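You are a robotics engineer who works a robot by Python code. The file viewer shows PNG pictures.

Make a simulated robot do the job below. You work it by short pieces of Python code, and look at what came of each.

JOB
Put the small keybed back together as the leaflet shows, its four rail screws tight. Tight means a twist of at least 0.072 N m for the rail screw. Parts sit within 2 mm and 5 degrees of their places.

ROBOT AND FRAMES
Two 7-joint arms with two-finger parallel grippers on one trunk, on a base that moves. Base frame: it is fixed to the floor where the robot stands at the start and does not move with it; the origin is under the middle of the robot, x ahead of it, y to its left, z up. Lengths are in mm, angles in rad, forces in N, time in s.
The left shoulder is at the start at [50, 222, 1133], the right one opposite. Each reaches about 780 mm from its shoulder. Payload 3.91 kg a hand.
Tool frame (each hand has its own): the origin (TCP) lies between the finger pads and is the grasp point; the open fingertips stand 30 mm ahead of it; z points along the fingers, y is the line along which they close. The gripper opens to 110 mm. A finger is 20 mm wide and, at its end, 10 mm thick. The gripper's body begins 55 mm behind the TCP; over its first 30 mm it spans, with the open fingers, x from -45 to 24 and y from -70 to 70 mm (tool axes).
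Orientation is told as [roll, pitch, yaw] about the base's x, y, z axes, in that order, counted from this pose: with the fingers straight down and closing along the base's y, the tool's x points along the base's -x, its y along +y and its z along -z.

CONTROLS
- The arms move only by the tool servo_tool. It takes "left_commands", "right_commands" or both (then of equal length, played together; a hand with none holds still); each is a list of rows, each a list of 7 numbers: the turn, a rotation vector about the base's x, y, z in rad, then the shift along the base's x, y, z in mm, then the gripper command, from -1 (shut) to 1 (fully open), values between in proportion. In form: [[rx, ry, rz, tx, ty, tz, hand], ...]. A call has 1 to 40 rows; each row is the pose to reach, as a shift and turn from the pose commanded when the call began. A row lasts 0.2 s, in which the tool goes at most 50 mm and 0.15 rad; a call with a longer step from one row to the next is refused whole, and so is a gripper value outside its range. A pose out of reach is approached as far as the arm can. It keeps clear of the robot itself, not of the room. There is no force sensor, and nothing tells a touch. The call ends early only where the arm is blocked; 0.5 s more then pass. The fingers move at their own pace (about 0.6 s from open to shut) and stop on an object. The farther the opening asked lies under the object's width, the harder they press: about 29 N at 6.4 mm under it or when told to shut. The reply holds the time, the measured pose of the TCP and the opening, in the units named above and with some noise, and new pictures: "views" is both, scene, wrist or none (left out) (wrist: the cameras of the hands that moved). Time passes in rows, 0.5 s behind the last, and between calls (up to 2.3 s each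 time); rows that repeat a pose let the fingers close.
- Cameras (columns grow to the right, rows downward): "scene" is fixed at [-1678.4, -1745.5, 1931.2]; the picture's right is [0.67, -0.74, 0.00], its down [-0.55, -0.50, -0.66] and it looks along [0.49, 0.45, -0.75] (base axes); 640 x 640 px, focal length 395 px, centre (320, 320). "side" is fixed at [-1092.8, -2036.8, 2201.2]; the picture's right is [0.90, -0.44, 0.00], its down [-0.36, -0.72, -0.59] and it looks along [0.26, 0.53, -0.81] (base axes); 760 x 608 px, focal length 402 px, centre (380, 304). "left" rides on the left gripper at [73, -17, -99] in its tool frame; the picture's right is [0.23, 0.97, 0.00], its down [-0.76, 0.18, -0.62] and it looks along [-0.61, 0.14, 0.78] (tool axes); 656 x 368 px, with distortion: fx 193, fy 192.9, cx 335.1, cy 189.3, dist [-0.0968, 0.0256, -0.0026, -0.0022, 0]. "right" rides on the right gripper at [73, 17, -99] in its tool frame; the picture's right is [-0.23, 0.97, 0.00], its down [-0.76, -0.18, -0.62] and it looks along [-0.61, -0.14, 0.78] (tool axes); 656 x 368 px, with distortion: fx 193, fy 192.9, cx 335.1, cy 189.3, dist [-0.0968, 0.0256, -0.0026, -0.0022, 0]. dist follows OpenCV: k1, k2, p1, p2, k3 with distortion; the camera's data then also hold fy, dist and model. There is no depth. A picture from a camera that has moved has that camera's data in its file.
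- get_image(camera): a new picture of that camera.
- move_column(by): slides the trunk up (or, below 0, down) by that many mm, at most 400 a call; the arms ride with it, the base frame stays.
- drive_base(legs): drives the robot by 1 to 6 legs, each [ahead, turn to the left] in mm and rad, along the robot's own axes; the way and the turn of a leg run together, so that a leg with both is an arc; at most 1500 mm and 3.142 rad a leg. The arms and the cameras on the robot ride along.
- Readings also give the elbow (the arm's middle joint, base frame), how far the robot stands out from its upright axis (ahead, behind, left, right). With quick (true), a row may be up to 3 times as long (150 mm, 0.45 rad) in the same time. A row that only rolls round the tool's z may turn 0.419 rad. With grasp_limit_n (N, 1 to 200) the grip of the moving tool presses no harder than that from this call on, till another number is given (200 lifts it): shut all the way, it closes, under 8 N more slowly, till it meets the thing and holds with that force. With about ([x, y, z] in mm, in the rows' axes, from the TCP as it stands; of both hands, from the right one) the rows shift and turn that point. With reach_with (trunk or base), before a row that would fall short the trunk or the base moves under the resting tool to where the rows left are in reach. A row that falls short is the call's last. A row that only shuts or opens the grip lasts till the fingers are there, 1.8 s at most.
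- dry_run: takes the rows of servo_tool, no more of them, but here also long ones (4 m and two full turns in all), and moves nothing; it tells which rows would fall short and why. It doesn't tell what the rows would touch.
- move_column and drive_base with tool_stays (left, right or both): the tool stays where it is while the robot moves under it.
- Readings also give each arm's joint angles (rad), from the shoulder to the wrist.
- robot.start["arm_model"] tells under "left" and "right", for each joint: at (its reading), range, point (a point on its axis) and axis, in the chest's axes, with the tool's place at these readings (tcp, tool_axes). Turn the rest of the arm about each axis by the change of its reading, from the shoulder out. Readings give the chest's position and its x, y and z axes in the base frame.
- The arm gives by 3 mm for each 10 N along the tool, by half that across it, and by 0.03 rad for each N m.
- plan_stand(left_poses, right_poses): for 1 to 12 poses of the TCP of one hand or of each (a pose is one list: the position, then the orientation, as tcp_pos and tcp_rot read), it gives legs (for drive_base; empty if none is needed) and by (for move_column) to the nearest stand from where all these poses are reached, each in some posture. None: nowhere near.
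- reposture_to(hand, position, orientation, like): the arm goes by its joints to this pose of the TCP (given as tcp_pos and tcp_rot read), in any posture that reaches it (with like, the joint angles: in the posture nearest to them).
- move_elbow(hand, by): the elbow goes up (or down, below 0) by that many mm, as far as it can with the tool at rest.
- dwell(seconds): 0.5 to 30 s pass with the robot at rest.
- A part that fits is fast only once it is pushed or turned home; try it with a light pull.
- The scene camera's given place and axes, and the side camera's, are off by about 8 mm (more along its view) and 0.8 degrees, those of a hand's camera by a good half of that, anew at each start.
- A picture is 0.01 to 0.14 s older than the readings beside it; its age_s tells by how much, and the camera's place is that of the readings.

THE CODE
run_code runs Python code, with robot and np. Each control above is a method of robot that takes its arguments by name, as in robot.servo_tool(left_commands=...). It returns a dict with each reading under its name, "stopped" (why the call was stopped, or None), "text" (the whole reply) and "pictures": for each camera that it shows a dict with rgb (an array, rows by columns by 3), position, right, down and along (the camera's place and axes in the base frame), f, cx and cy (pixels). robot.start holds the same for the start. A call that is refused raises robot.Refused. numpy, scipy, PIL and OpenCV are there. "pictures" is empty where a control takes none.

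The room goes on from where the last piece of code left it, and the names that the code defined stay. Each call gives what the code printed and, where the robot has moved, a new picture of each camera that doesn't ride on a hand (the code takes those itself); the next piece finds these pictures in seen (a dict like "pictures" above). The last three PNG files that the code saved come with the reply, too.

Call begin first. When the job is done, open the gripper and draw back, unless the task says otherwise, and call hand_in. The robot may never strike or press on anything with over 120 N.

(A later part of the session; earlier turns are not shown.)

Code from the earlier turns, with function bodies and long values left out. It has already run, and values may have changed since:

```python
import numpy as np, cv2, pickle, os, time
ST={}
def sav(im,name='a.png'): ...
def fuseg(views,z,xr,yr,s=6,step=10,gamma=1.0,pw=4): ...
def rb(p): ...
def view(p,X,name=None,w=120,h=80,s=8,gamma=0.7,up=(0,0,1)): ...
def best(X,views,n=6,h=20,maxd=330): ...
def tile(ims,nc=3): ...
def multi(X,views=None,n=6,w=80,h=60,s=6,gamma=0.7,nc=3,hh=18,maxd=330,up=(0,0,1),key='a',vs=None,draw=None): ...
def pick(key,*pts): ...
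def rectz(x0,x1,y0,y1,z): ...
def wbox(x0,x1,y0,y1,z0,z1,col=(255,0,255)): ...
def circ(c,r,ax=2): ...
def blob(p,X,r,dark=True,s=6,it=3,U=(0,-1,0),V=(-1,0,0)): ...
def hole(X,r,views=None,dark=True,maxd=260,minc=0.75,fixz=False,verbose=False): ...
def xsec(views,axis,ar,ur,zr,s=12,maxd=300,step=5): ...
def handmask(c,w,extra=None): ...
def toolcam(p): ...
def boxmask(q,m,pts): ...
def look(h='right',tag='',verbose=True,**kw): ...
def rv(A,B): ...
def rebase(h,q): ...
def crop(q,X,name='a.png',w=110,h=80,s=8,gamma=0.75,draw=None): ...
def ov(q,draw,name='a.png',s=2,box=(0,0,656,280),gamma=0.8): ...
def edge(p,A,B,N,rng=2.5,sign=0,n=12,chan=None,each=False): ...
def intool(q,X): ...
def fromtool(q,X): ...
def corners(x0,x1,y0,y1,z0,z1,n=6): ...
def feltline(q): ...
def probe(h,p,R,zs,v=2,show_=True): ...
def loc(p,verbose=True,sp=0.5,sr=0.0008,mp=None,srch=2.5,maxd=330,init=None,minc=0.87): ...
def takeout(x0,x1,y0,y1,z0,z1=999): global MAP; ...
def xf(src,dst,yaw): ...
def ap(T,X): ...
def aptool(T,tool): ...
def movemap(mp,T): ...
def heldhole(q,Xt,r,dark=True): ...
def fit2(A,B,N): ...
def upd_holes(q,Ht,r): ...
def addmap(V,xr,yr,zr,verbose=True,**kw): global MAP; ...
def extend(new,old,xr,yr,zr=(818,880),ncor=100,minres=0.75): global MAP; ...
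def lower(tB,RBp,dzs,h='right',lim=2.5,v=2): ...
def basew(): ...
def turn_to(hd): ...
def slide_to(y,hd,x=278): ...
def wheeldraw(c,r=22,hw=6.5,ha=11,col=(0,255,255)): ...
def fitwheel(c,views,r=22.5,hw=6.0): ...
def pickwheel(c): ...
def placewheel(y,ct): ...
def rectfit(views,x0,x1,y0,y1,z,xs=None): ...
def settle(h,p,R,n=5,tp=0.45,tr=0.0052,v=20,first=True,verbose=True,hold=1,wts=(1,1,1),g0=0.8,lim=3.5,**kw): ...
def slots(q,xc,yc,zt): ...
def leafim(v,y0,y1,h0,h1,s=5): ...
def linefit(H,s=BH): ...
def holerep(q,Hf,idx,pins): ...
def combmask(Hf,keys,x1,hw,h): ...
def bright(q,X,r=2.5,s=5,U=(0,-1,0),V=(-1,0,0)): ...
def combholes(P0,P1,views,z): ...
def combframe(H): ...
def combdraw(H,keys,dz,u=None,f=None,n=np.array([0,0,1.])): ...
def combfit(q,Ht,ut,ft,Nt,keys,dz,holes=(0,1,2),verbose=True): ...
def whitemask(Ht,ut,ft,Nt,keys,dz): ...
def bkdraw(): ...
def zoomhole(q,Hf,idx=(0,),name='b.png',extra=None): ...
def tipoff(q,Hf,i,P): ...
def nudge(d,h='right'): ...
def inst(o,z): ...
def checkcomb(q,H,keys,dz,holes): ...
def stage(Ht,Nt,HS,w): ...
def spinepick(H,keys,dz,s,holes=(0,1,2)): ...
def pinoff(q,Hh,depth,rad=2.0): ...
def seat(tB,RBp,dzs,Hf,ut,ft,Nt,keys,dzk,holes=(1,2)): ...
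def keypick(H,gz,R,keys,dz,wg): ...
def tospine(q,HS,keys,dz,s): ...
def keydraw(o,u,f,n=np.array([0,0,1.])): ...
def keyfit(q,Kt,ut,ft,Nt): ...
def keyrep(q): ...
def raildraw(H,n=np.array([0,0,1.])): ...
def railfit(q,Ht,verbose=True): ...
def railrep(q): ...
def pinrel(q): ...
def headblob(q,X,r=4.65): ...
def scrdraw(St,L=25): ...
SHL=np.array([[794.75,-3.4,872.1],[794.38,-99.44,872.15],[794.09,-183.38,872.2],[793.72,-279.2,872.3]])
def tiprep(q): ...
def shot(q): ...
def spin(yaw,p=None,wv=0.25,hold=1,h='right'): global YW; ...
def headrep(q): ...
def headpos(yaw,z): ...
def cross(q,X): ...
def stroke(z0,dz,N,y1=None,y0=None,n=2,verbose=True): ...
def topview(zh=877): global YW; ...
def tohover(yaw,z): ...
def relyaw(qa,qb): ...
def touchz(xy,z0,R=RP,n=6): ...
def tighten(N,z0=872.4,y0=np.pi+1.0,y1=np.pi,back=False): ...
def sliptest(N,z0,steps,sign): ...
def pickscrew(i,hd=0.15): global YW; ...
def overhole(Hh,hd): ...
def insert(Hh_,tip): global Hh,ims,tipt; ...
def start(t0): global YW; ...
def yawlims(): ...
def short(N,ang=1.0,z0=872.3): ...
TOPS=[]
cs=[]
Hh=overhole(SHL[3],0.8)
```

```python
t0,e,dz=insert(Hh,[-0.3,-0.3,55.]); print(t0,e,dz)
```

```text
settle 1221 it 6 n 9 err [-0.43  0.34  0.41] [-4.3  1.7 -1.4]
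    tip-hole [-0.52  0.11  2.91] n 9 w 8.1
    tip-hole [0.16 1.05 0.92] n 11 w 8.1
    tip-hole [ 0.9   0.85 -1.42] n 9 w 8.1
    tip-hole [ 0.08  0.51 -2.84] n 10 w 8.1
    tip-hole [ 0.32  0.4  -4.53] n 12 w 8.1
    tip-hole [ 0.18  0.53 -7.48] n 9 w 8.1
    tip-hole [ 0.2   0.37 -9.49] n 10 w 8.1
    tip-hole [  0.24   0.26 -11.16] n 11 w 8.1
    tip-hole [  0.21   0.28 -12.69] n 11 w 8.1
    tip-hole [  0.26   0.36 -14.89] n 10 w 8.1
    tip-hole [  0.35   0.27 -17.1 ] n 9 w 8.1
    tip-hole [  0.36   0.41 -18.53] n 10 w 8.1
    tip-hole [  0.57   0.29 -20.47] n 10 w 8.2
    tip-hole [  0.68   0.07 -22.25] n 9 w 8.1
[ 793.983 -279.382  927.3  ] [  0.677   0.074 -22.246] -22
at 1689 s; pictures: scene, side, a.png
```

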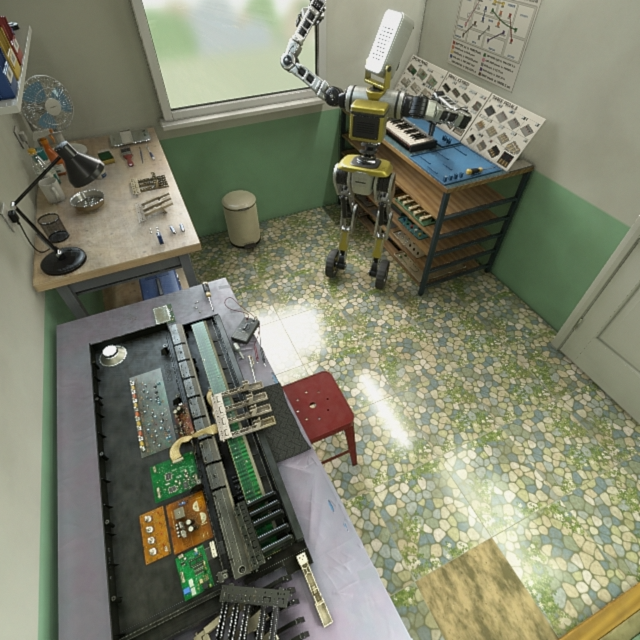

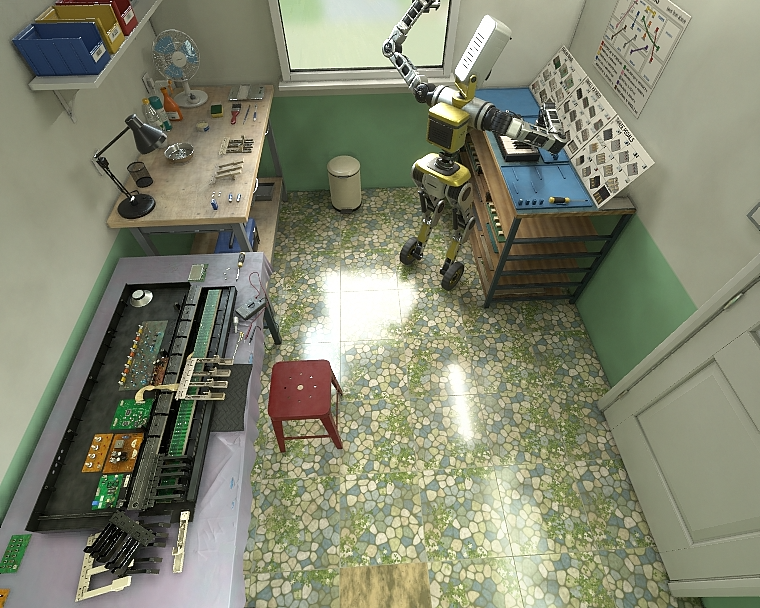

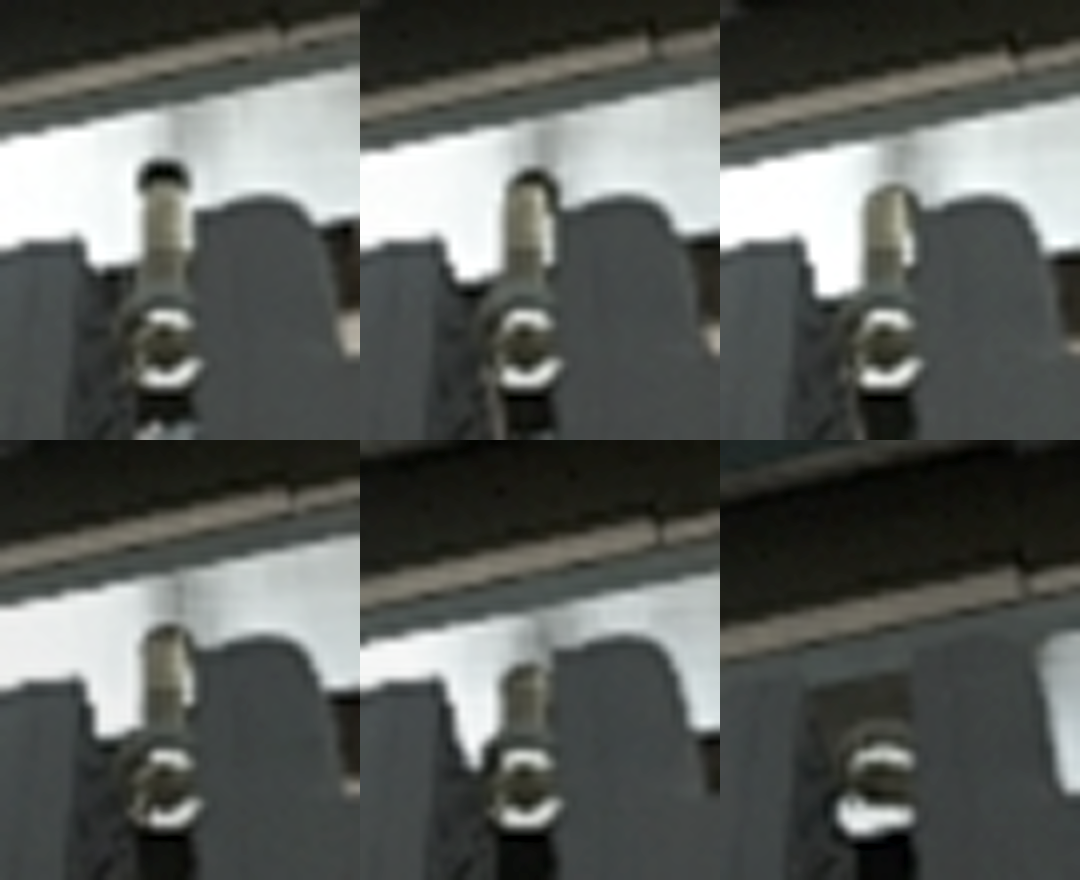

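```python
AX=np.array([793.85,-279.1]); TOPS=[]; start(t0); YHI,YLO=yawlims(); print(YHI,YLO); q,c=topview(878.2); sav(np.hstack(TOPS),'a.png')
```

```text
head-axis [0.8  0.18] under-head z 874.98 cmd z 874.00 n 9 w 8.0 q7 1.475 yaw err -0.9
    head-axis [ 0.64 -0.2 ] under-head z 874.22 cmd z 874.00 n 2 w 8.1 q7 2.606 yaw err -3.2
7.320592653589793 1.8805926535897926
  cross [  27.57   25.61  794.3  -278.8 ] n 14
at 1696 s; pictures: scene, side, a.png
```

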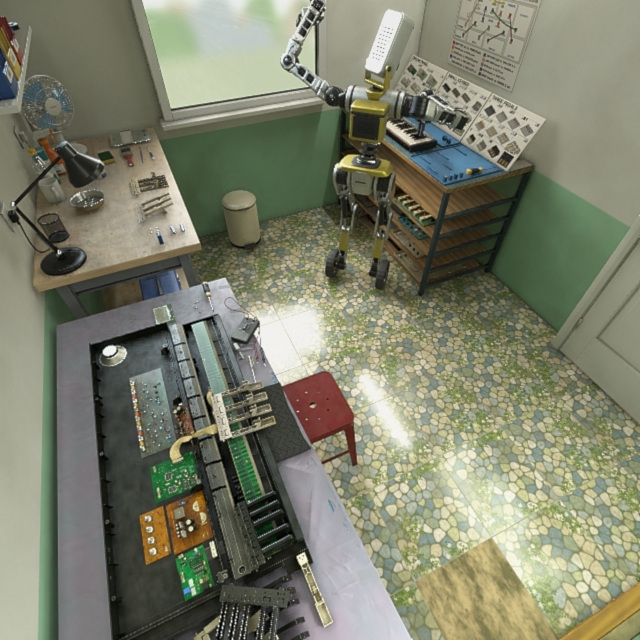

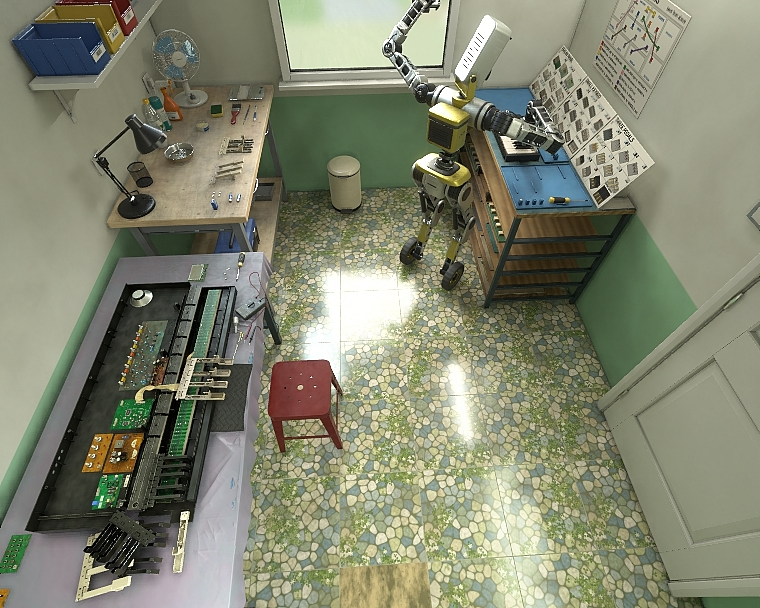

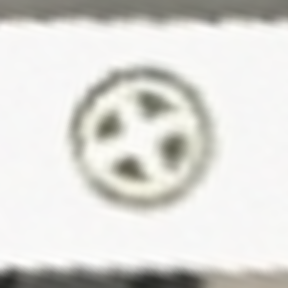

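```python
AX=np.array([794.1,-278.9])
for z0,dz in ((874.5,.7),(873.8,.7)):
    stroke(z0,dz,12,n=1); topview(z0+3)
sav(np.hstack(TOPS),'a.png')
```

```text
head-axis [-0.07  0.68] under-head z 874.38 cmd z 874.50 n 5 w 16.1 q7 -2.663 yaw err 0.6
    head-axis [0.43 0.33] under-head z 874.22 cmd z 874.50 n 5 w 8.0 q7 -2.663 yaw err 0.3
    head-axis [-0.05  0.67] under-head z 873.49 cmd z 873.80 n 5 w 8.0 q7 2.716 yaw err -4.7
    head-axis [0.57 1.2 ] under-head z 873.65 cmd z 873.80 n 5 w 16.1 q7 2.714 yaw err -4.8
  cross [  21.8    79.52  794.25 -279.05] n 17
    head-axis [ 0.33 -0.14] under-head z 873.43 cmd z 873.80 n 4 w 16.1 q7 -2.669 yaw err 0.4
    head-axis [0.14 0.29] under-head z 873.64 cmd z 873.80 n 4 w 8.1 q7 -2.669 yaw err 2.4
    head-axis [-0.05  0.71] under-head z 872.59 cmd z 873.10 n 5 w 8.1 q7 2.712 yaw err 3.0
    head-axis [0.01 0.69] under-head z 872.79 cmd z 873.10 n 5 w 15.9 q7 2.71 yaw err 3.5
  cross [  25.6    37.2   794.25 -278.9 ] n 13
at 1737 s; pictures: scene, side, a.png
```

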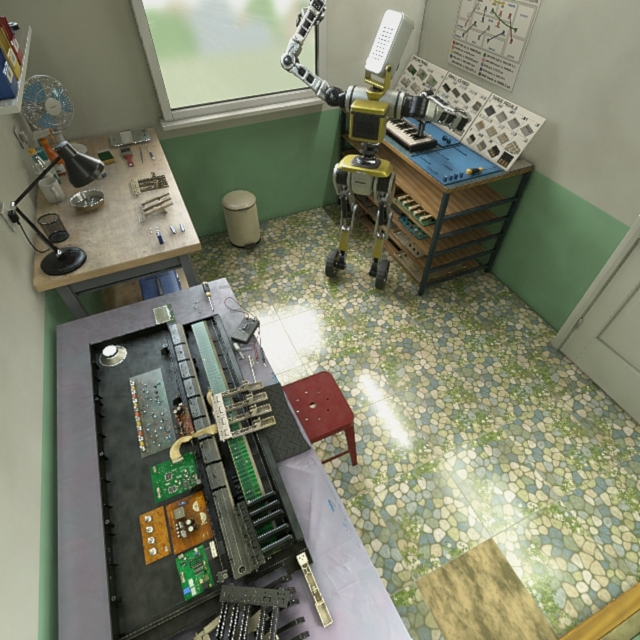

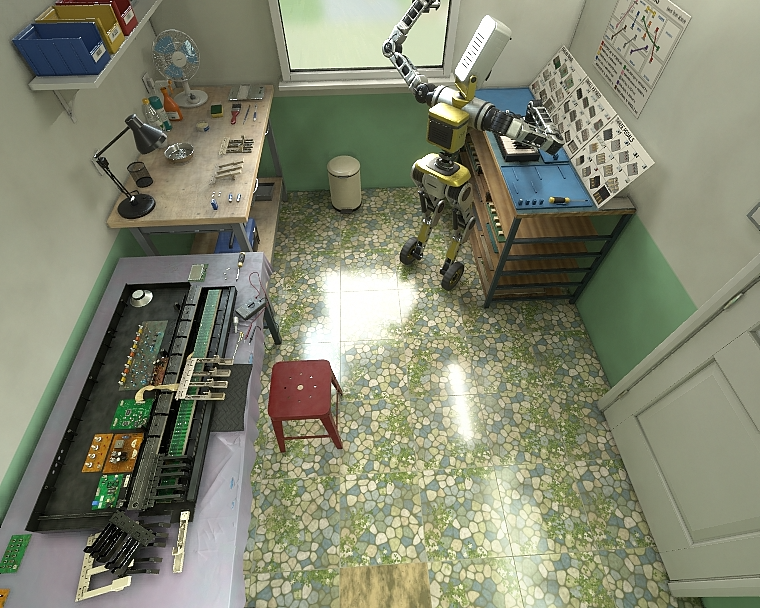

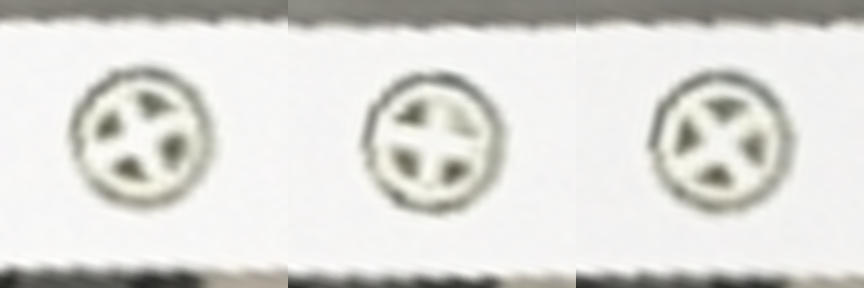

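```python
AX=np.array([794.15,-278.9])
stroke(873.1,.5,12,n=1); c=topview(876.1)[1][1]
cs=[c]
for k in range(5):
    cs.append(short(12))
    d=(cs[-2]-cs[-1]+10)%90-10; print('   turned',round(d,1))
    if d<10: break
print(cs)
sav(tile(TOPS,4) ,'a.png')
```

```text
head-axis [ 0.04 -0.51] under-head z 873.62 cmd z 873.10 n 4 w 15.9 q7 -2.674 yaw err 0.3
    head-axis [ 0.07 -0.37] under-head z 874.06 cmd z 873.10 n 3 w 7.8 q7 -2.674 yaw err 0.1
    head-axis [0.08 0.37] under-head z 873.48 cmd z 872.60 n 5 w 7.8 q7 2.712 yaw err -5.8
    head-axis [-0.33 -0.77] under-head z 872.19 cmd z 872.60 n 4 w 15.4 q7 2.705 yaw err 1.1
  cross [  23.05   84.5   794.3  -278.9 ] n 13
N 12 tips z 871.85 -> 872.02 w 8.1 8.1  cross [  25.84   28.75  794.3  -278.9 ] n 14
   turned 55.8
N 12 tips z 872.59 -> 872.12 w 8.0 8.0  cross [  23.14   62.53  794.15 -279.05] n 16
   turned 56.2
N 12 tips z 871.97 -> 871.85 w 8.2 8.1  cross [  24.71   10.58  794.15 -279.05] n 13
   turned 52.0
N 12 tips z 873.00 -> 873.31 w 7.9 7.9  cross [  23.84   42.72  794.15 -278.9 ] n 14
   turned 57.9
N 12 tips z 872.14 -> 872.30 w 7.8 7.8  cross [  23.71   76.97  794.15 -278.9 ] n 16
   turned 55.8
[np.float64(84.5), np.float64(28.75), np.float64(62.53), np.float64(10.58), np.float64(42.72), np.float64(76.97)]
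at 1821 s; pictures: scene, side, a.png
```

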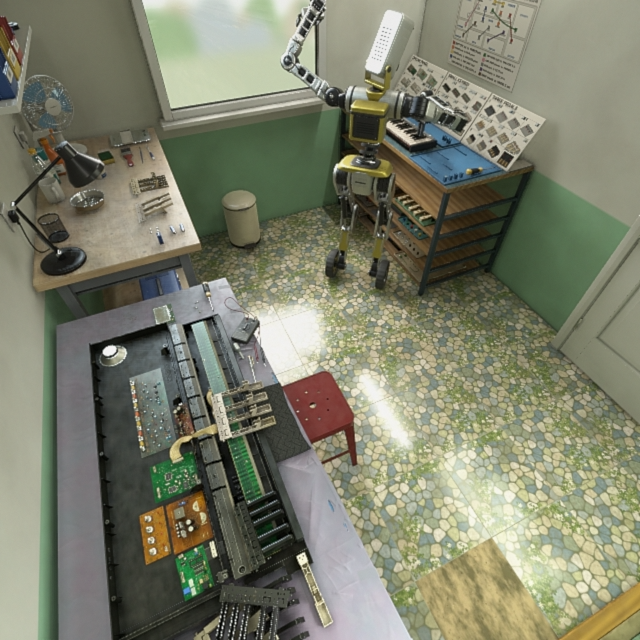

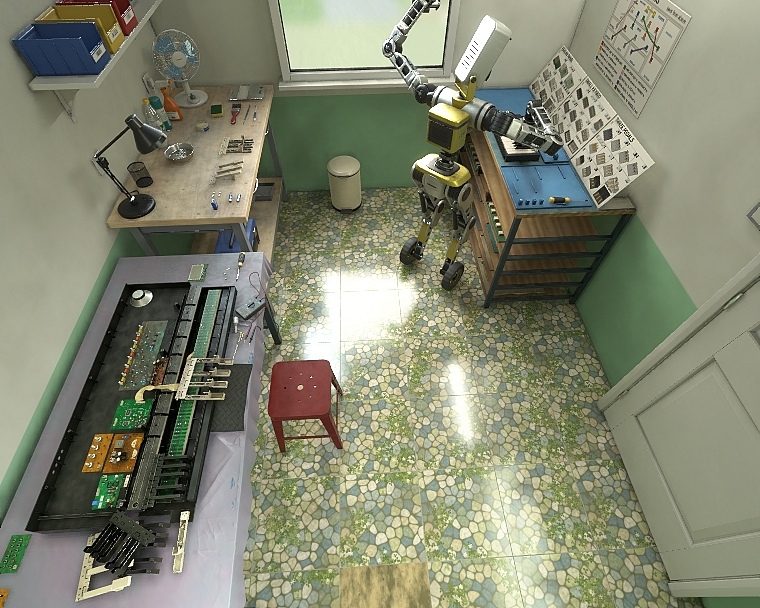

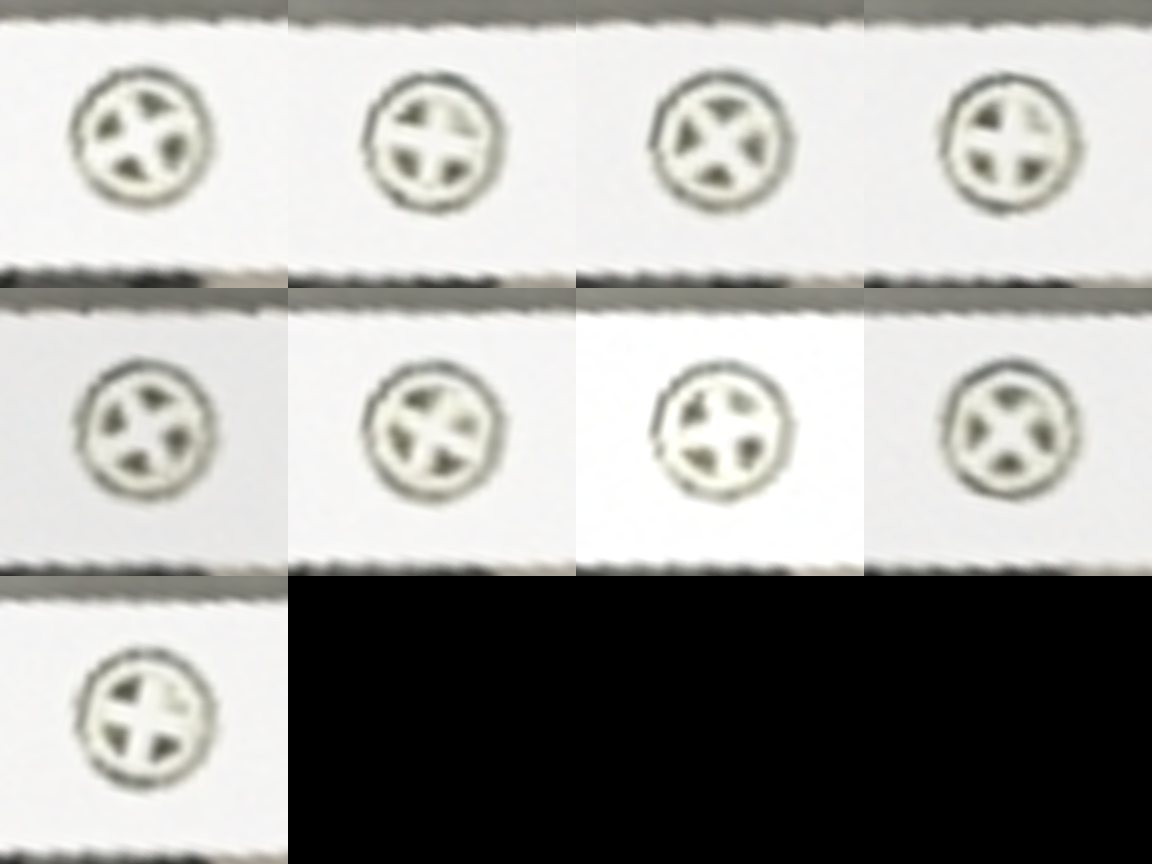

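```python
TOPS=[]
for k in range(5):
    cs.append(short(12))
    d=(cs[-2]-cs[-1]+10)%90-10; print('   turned',round(d,1))
    if d<10: break
print(cs)
sav(np.hstack(TOPS) ,'a.png')
```

```text
N 12 tips z 871.89 -> 872.05 w 7.9 7.9  cross [  28.72   19.89  794.3  -278.9 ] n 15
   turned 57.1
N 12 tips z 872.65 -> 873.02 w 7.6 7.7  cross [  22.66   60.29  794.15 -279.05] n 16
   turned 49.6
N 12 tips z 872.04 -> 872.80 w 8.2 7.7  cross [  27.26   32.68  794.3  -278.9 ] n 13
   turned 27.6
N 12 tips z 872.38 -> 872.94 w 7.6 7.6  cross [  28.28   20.72  794.3  -278.9 ] n 15
   turned 12.0
N 12 tips z 871.74 -> 872.18 w 7.8 7.8  cross [  26.33   20.41  794.3  -278.9 ] n 15
   turned 0.3
[np.float64(84.5), np.float64(28.75), np.float64(62.53), np.float64(10.58), np.float64(42.72), np.float64(76.97), np.float64(19.89), np.float64(60.29), np.float64(32.68), np.float64(20.72), np.float64(20.41)]
at 1885 s; pictures: scene, side, a.png
```

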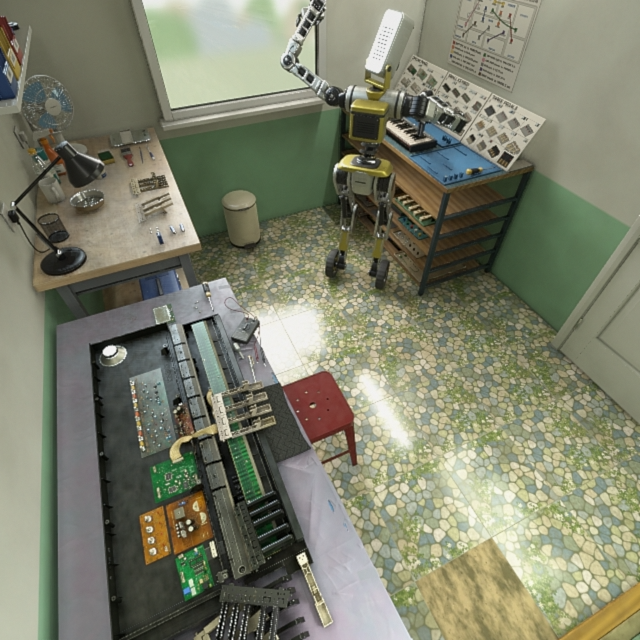

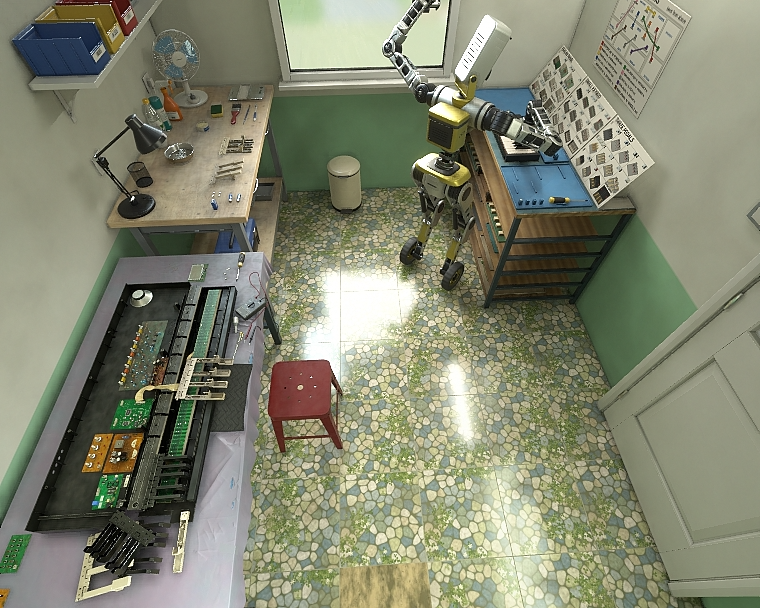

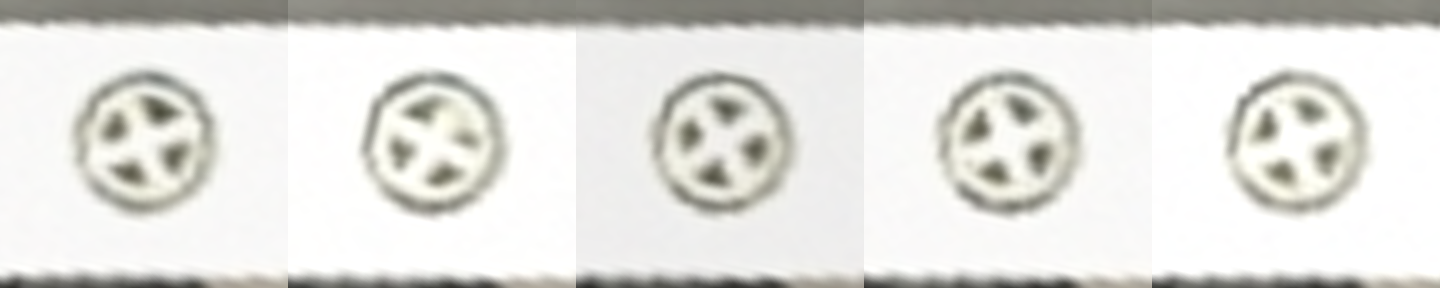

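```python
TOPS=[]
def firm(N,cs,nmax=4,thr=5):
    for k in range(nmax):
        cs.append(short(N))
        d=(cs[-2]-cs[-1]+10)%90-10; print('   turned',round(d,1))
        if d<thr and k>0: break
    return cs
firm(22,cs)
sav(np.hstack(TOPS) ,'a.png')
```

```text
N 22 tips z 872.56 -> 872.87 w 7.5 7.5  cross [  25.6    14.59  794.3  -278.9 ] n 16
   turned 5.8
N 22 tips z 873.16 -> 873.40 w 7.3 7.4  cross [  25.63    7.91  794.3  -278.9 ] n 15
   turned 6.7
N 22 tips z 872.52 -> 872.83 w 7.5 7.5  cross [  24.36    6.65  794.45 -278.9 ] n 15
   turned 1.3
at 1925 s; pictures: scene, side, a.png
```

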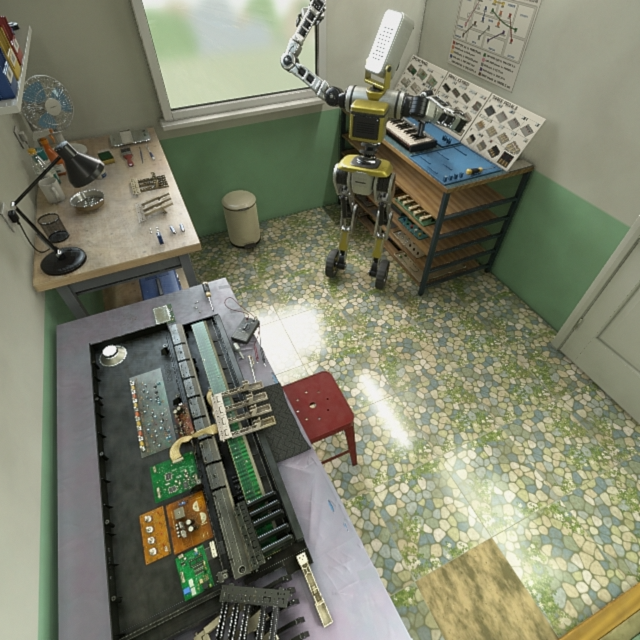

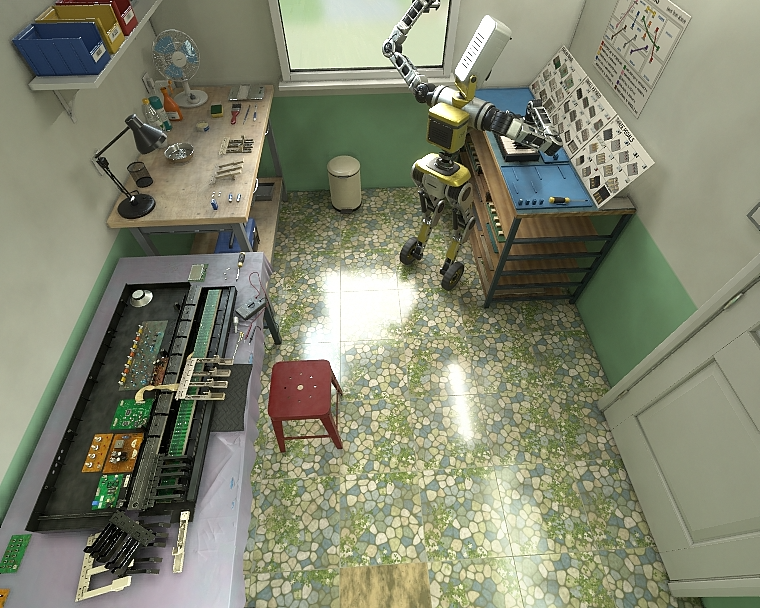

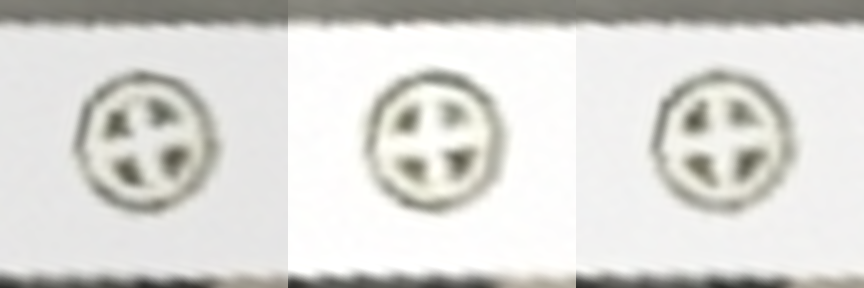

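```python
AXS={3:AX.copy(),2:np.array([794.25,-183.05]),1:np.array([794.4,-99.2])}
CRS={3:6.65,2:47.5,1:56.5}
q=pickscrew(3,hd=0.0)
```

```text
settle 1381 it 2 n 3 err [ 0.46 -0.22 -0.02] [ 2.4 -5.1 -1.5]
  head seen at [-0.22 -0.12  0.  ]
 settle 1384 it 2 n 0 err [-0.5   0.01  0.52] [ 1.7 -4.7 -2.3]
   2 [ 0.16 -0.37  0.46] 0
   0.5 [ 0.5  -0.18 -0.06] 0
   -0.7 [ 0.51 -0.1  -0.1 ] 0
   -1.7 [ 0.52 -0.11 -0.1 ] 0
w 7.9
loc 1389 n 4 / 4 d [-0.33 -0.39 -0.25] sd [0.13 0.17 0.25] tool [ 605.05 -705.    924.  ] -cmd [-0.15  0.   -0.2 ] [-2.4 -4.1 -1.2]
7.9
at 1945 s; pictures: scene, side, b.png
```

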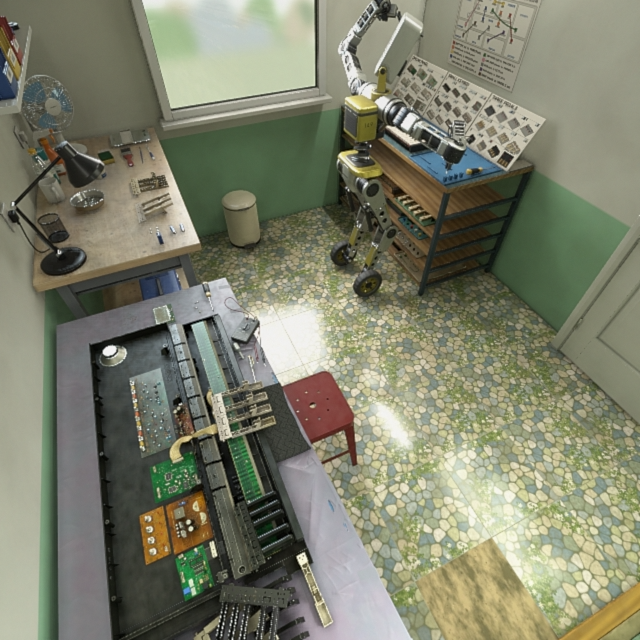

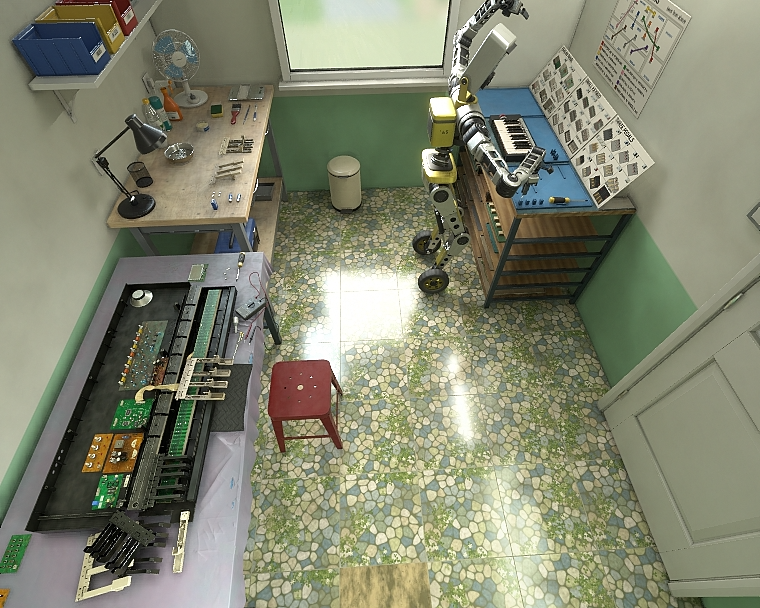

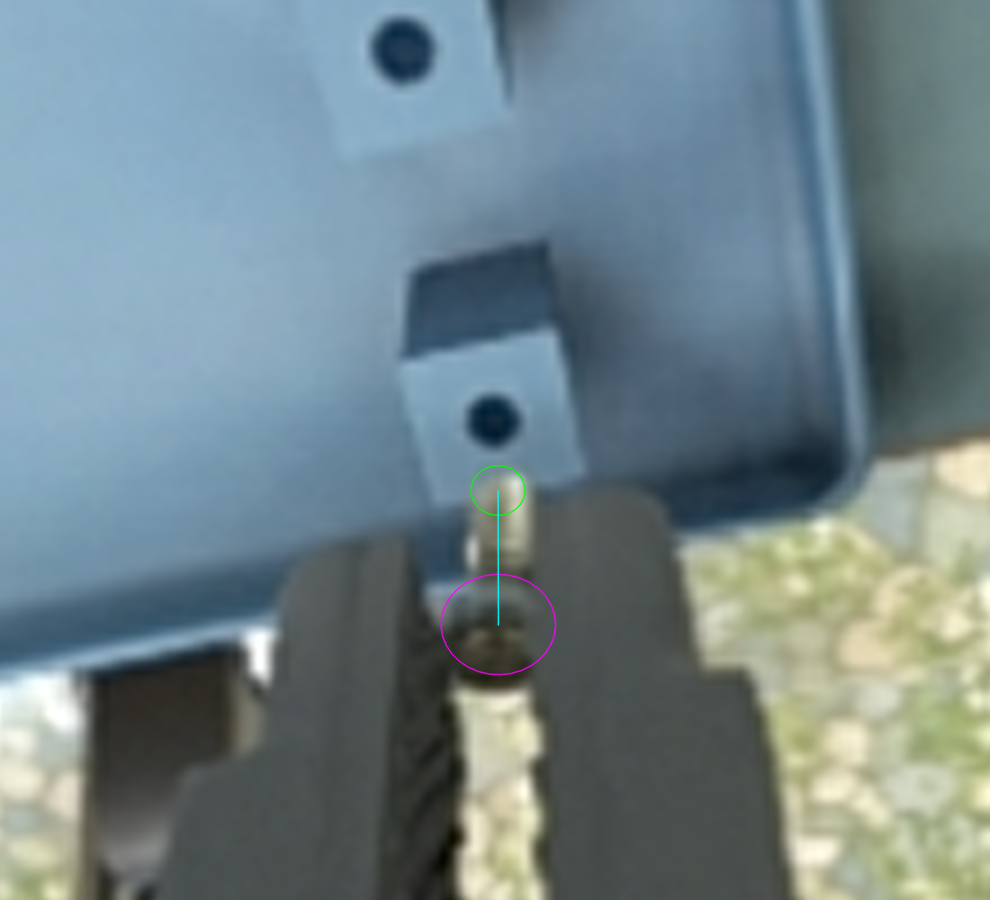

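```python
Hh=overhole(SHL[0],1.27); print(Hh, ST['right_joint angles'])
```

```text
loc 1390 n 12 / 30 d [-0.12 -0.09  0.21] sd [0.13 0.13 0.19] tool [793.26  -3.05 951.7 ] -cmd [-1.49  0.35 -0.4 ] [-1.  -6.3  0.5]
 settle 1393 it 2 n 12 err [ 0.03 -0.44 -0.02] [ 4.8 -0.3  1.1]
(np.float64(2.791841638931255), 0.0714268856427911, array([794.676,  -3.416, 872.1  ])) 7.9
left W pos [ -78.3   48.2 1424.8] rpy [ 0.004  0.999 -1.176] w 109.8 q [2.786, 1.189, -1.688, 1.676, -1.969, 1.988, 0.752] elb [-166. -184. 1296.]
right W pos [795.8  -4.9 942.9] rpy [-0.005  0.    -3.139] w 7.9 q [1.241, 0.744, -1.059, 1.026, -1.923, 1.676, 1.464] elb [ 747. -289. 1109.]
t 1954.8 base [82.2, -495.8, 0.862] chestW [ 272.1 -421.6 1173.8] out [618.0, 293.0, 552.0, 480.0] trunk [-416.0, 67.0]
[794.676  -3.416 872.1  ] [1.241, 0.744, -1.059, 1.026, -1.923, 1.676, 1.464]
at 1955 s; pictures: scene, side, a.png
```

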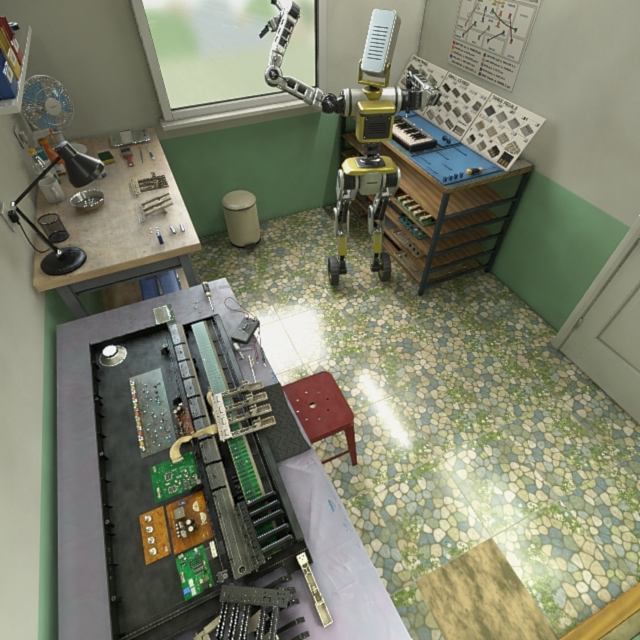

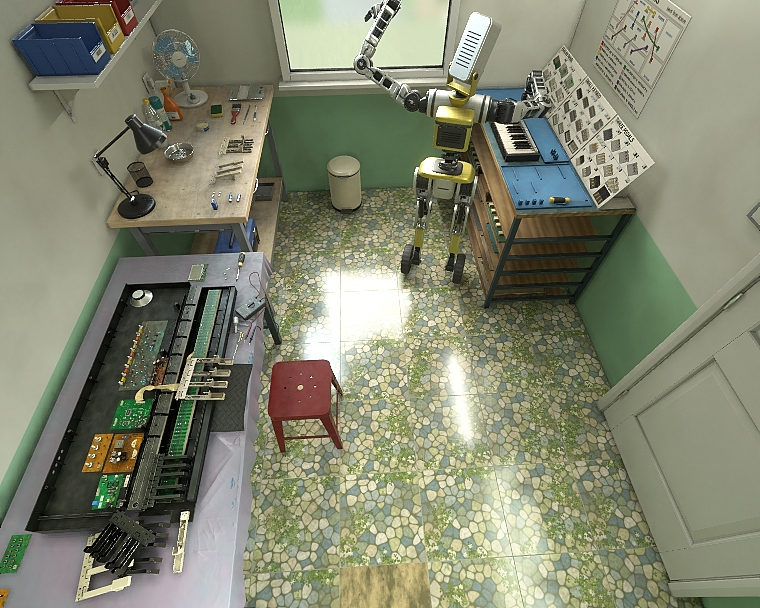

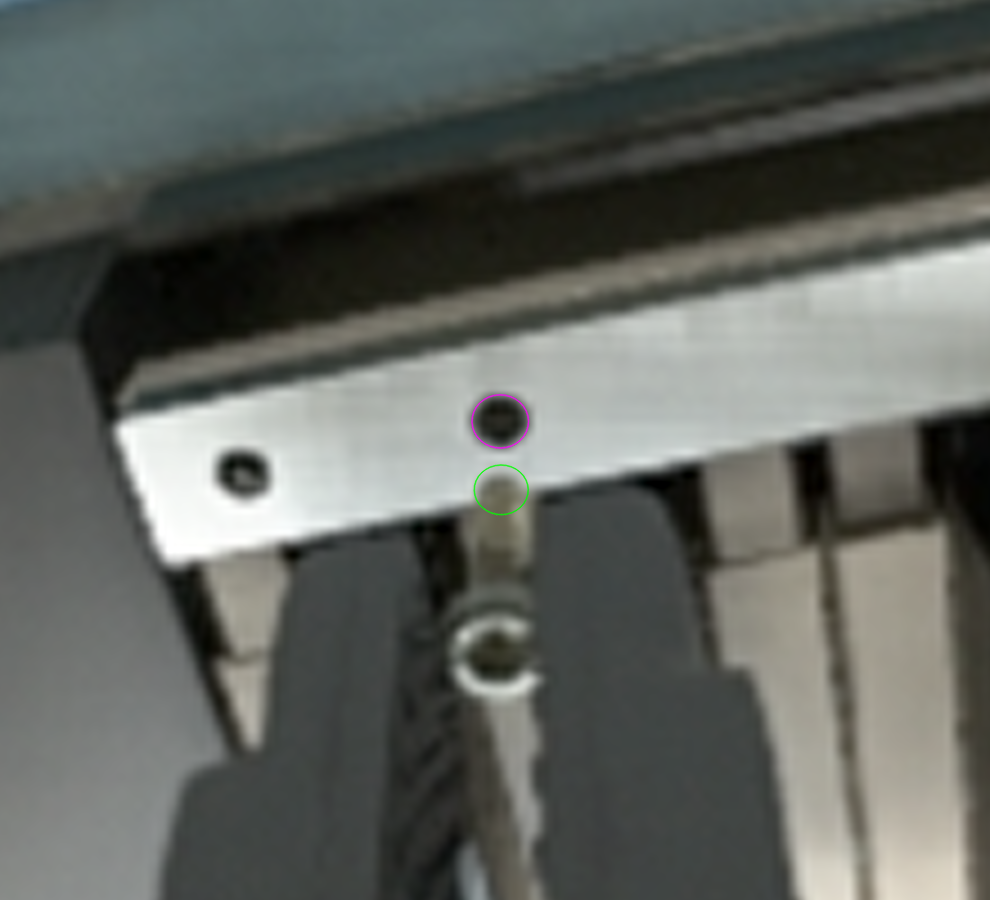

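```python
t0,e,dz=insert(Hh,[-0.2,0.0,55.]); print(t0,e,dz)
```

```text
settle 1395 it 1 n 7 err [0.19 0.06 0.18] [3.9 0.5 1.8]
    tip-hole [0.16 0.27 2.68] n 7 w 7.9
    tip-hole [-0.07  0.16  0.39] n 9 w 7.9
    tip-hole [-0.    0.14 -0.71] n 5 w 7.9
    tip-hole [-0.66 -0.74 -2.95] n 5 w 7.9
    tip-hole [-0.12 -0.25 -4.61] n 7 w 7.9
    tip-hole [ 0.11 -0.33 -7.17] n 8 w 7.9
    tip-hole [-0.48 -0.34 -9.05] n 4 w 7.9
    tip-hole [ -0.62  -0.43 -10.81] n 2 w 7.9
    tip-hole [ -0.41  -0.16 -12.62] n 2 w 7.9
    tip-hole [  0.24  -0.28 -14.64] n 4 w 7.9
    tip-hole [ -0.25  -0.28 -16.89] n 5 w 7.9
    tip-hole [  0.42  -0.47 -18.53] n 4 w 7.9
    tip-hole [ -0.18  -0.49 -20.49] n 2 w 7.9
    tip-hole [ -0.09  -0.56 -21.55] n 6 w 7.9
[794.876  -3.416 927.1  ] [ -0.094  -0.56  -21.551] -22
at 1967 s; pictures: scene, side, a.png
```

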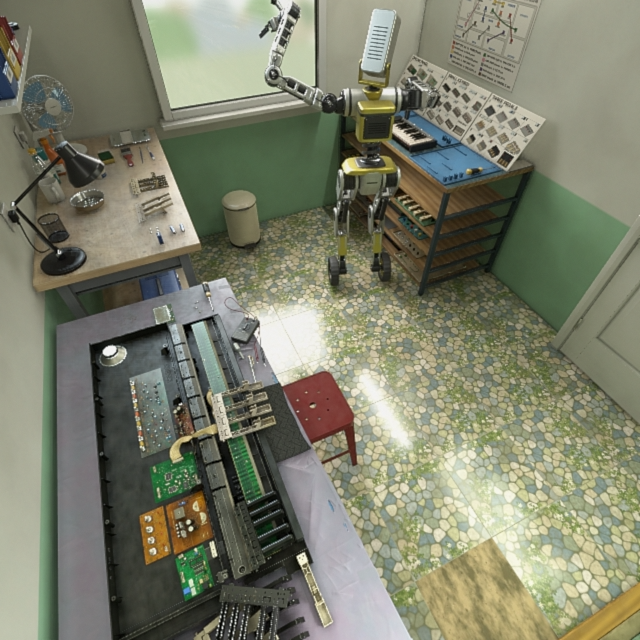

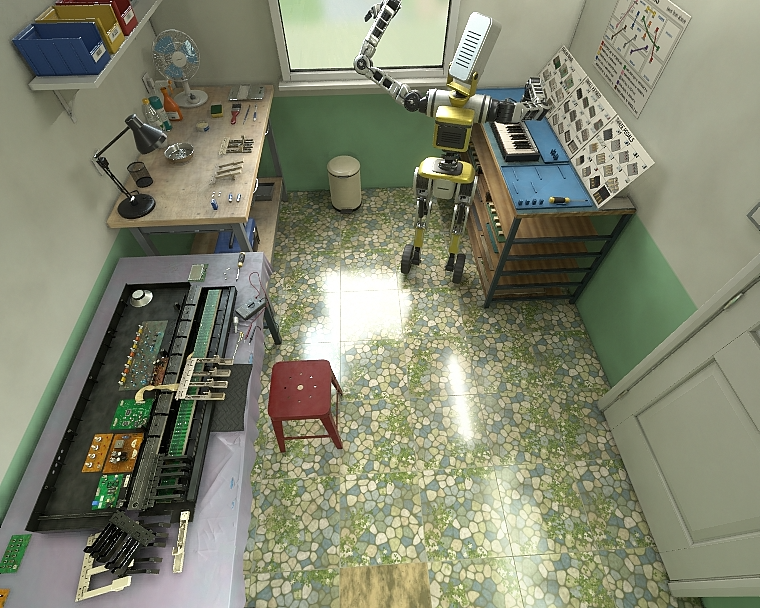

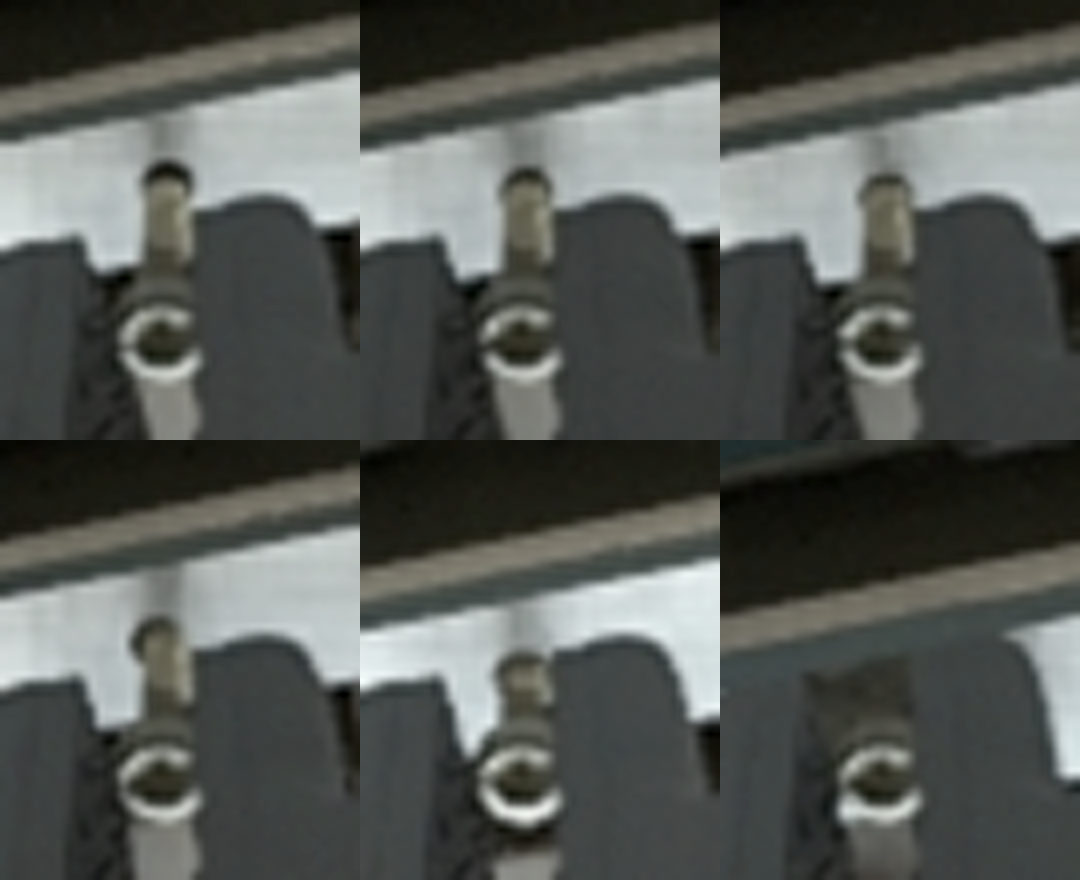

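```python
AX=np.array([794.8,-3.5]); TOPS=[]; start(t0); YHI,YLO=yawlims(); print(YHI,YLO); q,c=topview(878.2); sav(np.hstack(TOPS),'a.png')
```

```text
head-axis [0.17 0.1 ] under-head z 874.44 cmd z 873.80 n 5 w 7.9 q7 1.445 yaw err 0.1
    head-axis [-0.05 -0.21] under-head z 874.07 cmd z 873.80 n 8 w 7.9 q7 2.594 yaw err -3.5
7.299592653589794 1.8595926535897935
  cross [ 27.35  24.93 794.65  -3.2 ] n 11
at 1974 s; pictures: scene, side, a.png
```

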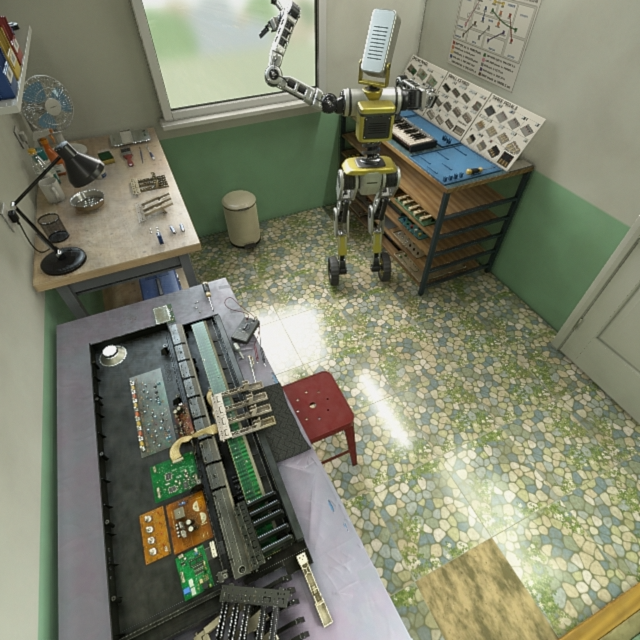

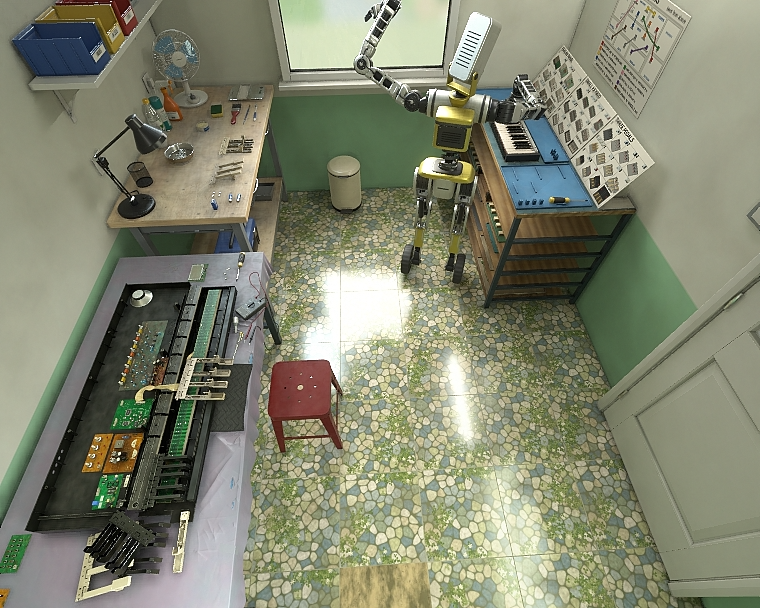

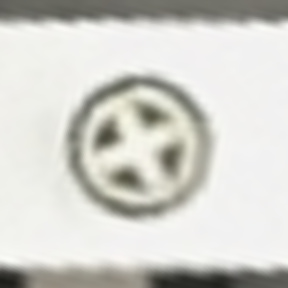

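```python
AX=np.array([794.7,-3.3])
for z0,dz in ((874.4,.7),(873.7,.7),(873.0,.5),(872.6,.1)):
    stroke(z0,dz,12,n=1); c=topview(z0+3)[1][1]
cs=[c]
sav(np.hstack(TOPS),'a.png')
```

```text
head-axis [0.53 0.  ] under-head z 874.85 cmd z 874.40 n 3 w 16.0 q7 -2.681 yaw err -3.0
    head-axis [-0.05  0.51] under-head z 874.54 cmd z 874.40 n 3 w 8.1 q7 -2.681 yaw err -2.3
    head-axis [-0.33  0.44] under-head z 873.54 cmd z 873.70 n 4 w 8.1 q7 2.728 yaw err -4.1
    head-axis [-0.27  0.58] under-head z 873.63 cmd z 873.70 n 5 w 16.2 q7 2.728 yaw err -4.2
  cross [ 28.22  79.79 794.7   -3.15] n 13
    head-axis [0.23 0.3 ] under-head z 873.69 cmd z 873.70 n 3 w 16.2 q7 -2.676 yaw err -2.9
    head-axis [-0.16  0.56] under-head z 873.69 cmd z 873.70 n 1 w 7.6 q7 -2.681 yaw err -3.3
    head-axis [0.07 0.01] under-head z 873.07 cmd z 873.00 n 5 w 7.7 q7 2.714 yaw err -2.9
    head-axis [ 1.16 -0.25] under-head z 873.24 cmd z 873.00 n 4 w 16.1 q7 2.71 yaw err 1.3
  cross [ 27.29  38.83 794.7   -3.15] n 8
    head-axis [-0.18 -0.03] under-head z 872.76 cmd z 873.00 n 3 w 16.1 q7 -2.684 yaw err -1.9
    head-axis [-0.5   0.08] under-head z 872.90 cmd z 873.00 n 3 w 8.0 q7 -2.677 yaw err -0.7
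    head-axis [ 0.3  -0.45] under-head z 872.64 cmd z 872.50 n 6 w 8.1 q7 2.723 yaw err 1.7
    head-axis [ 0.29 -0.68] under-head z 872.45 cmd z 872.50 n 7 w 16.1 q7 2.723 yaw err 1.2
  cross [ 26.56   1.7  794.7   -3.15] n 11
    head-axis [-0.12  0.8 ] under-head z 872.63 cmd z 872.60 n 3 w 16.1 q7 -2.688 yaw err -1.7
    head-axis [-0.03  0.57] under-head z 872.37 cmd z 872.60 n 3 w 8.1 q7 -2.676 yaw err 0.0
    head-axis [-0.17  0.15] under-head z 872.13 cmd z 872.50 n 5 w 8.1 q7 2.73 yaw err 3.1
    head-axis [-0.09 -0.82] under-head z 872.41 cmd z 872.50 n 4 w 16.1 q7 2.735 yaw err 2.2
  cross [ 27.1   51.32 794.7   -3.15] n 11
at 2058 s; pictures: scene, side, a.png
```

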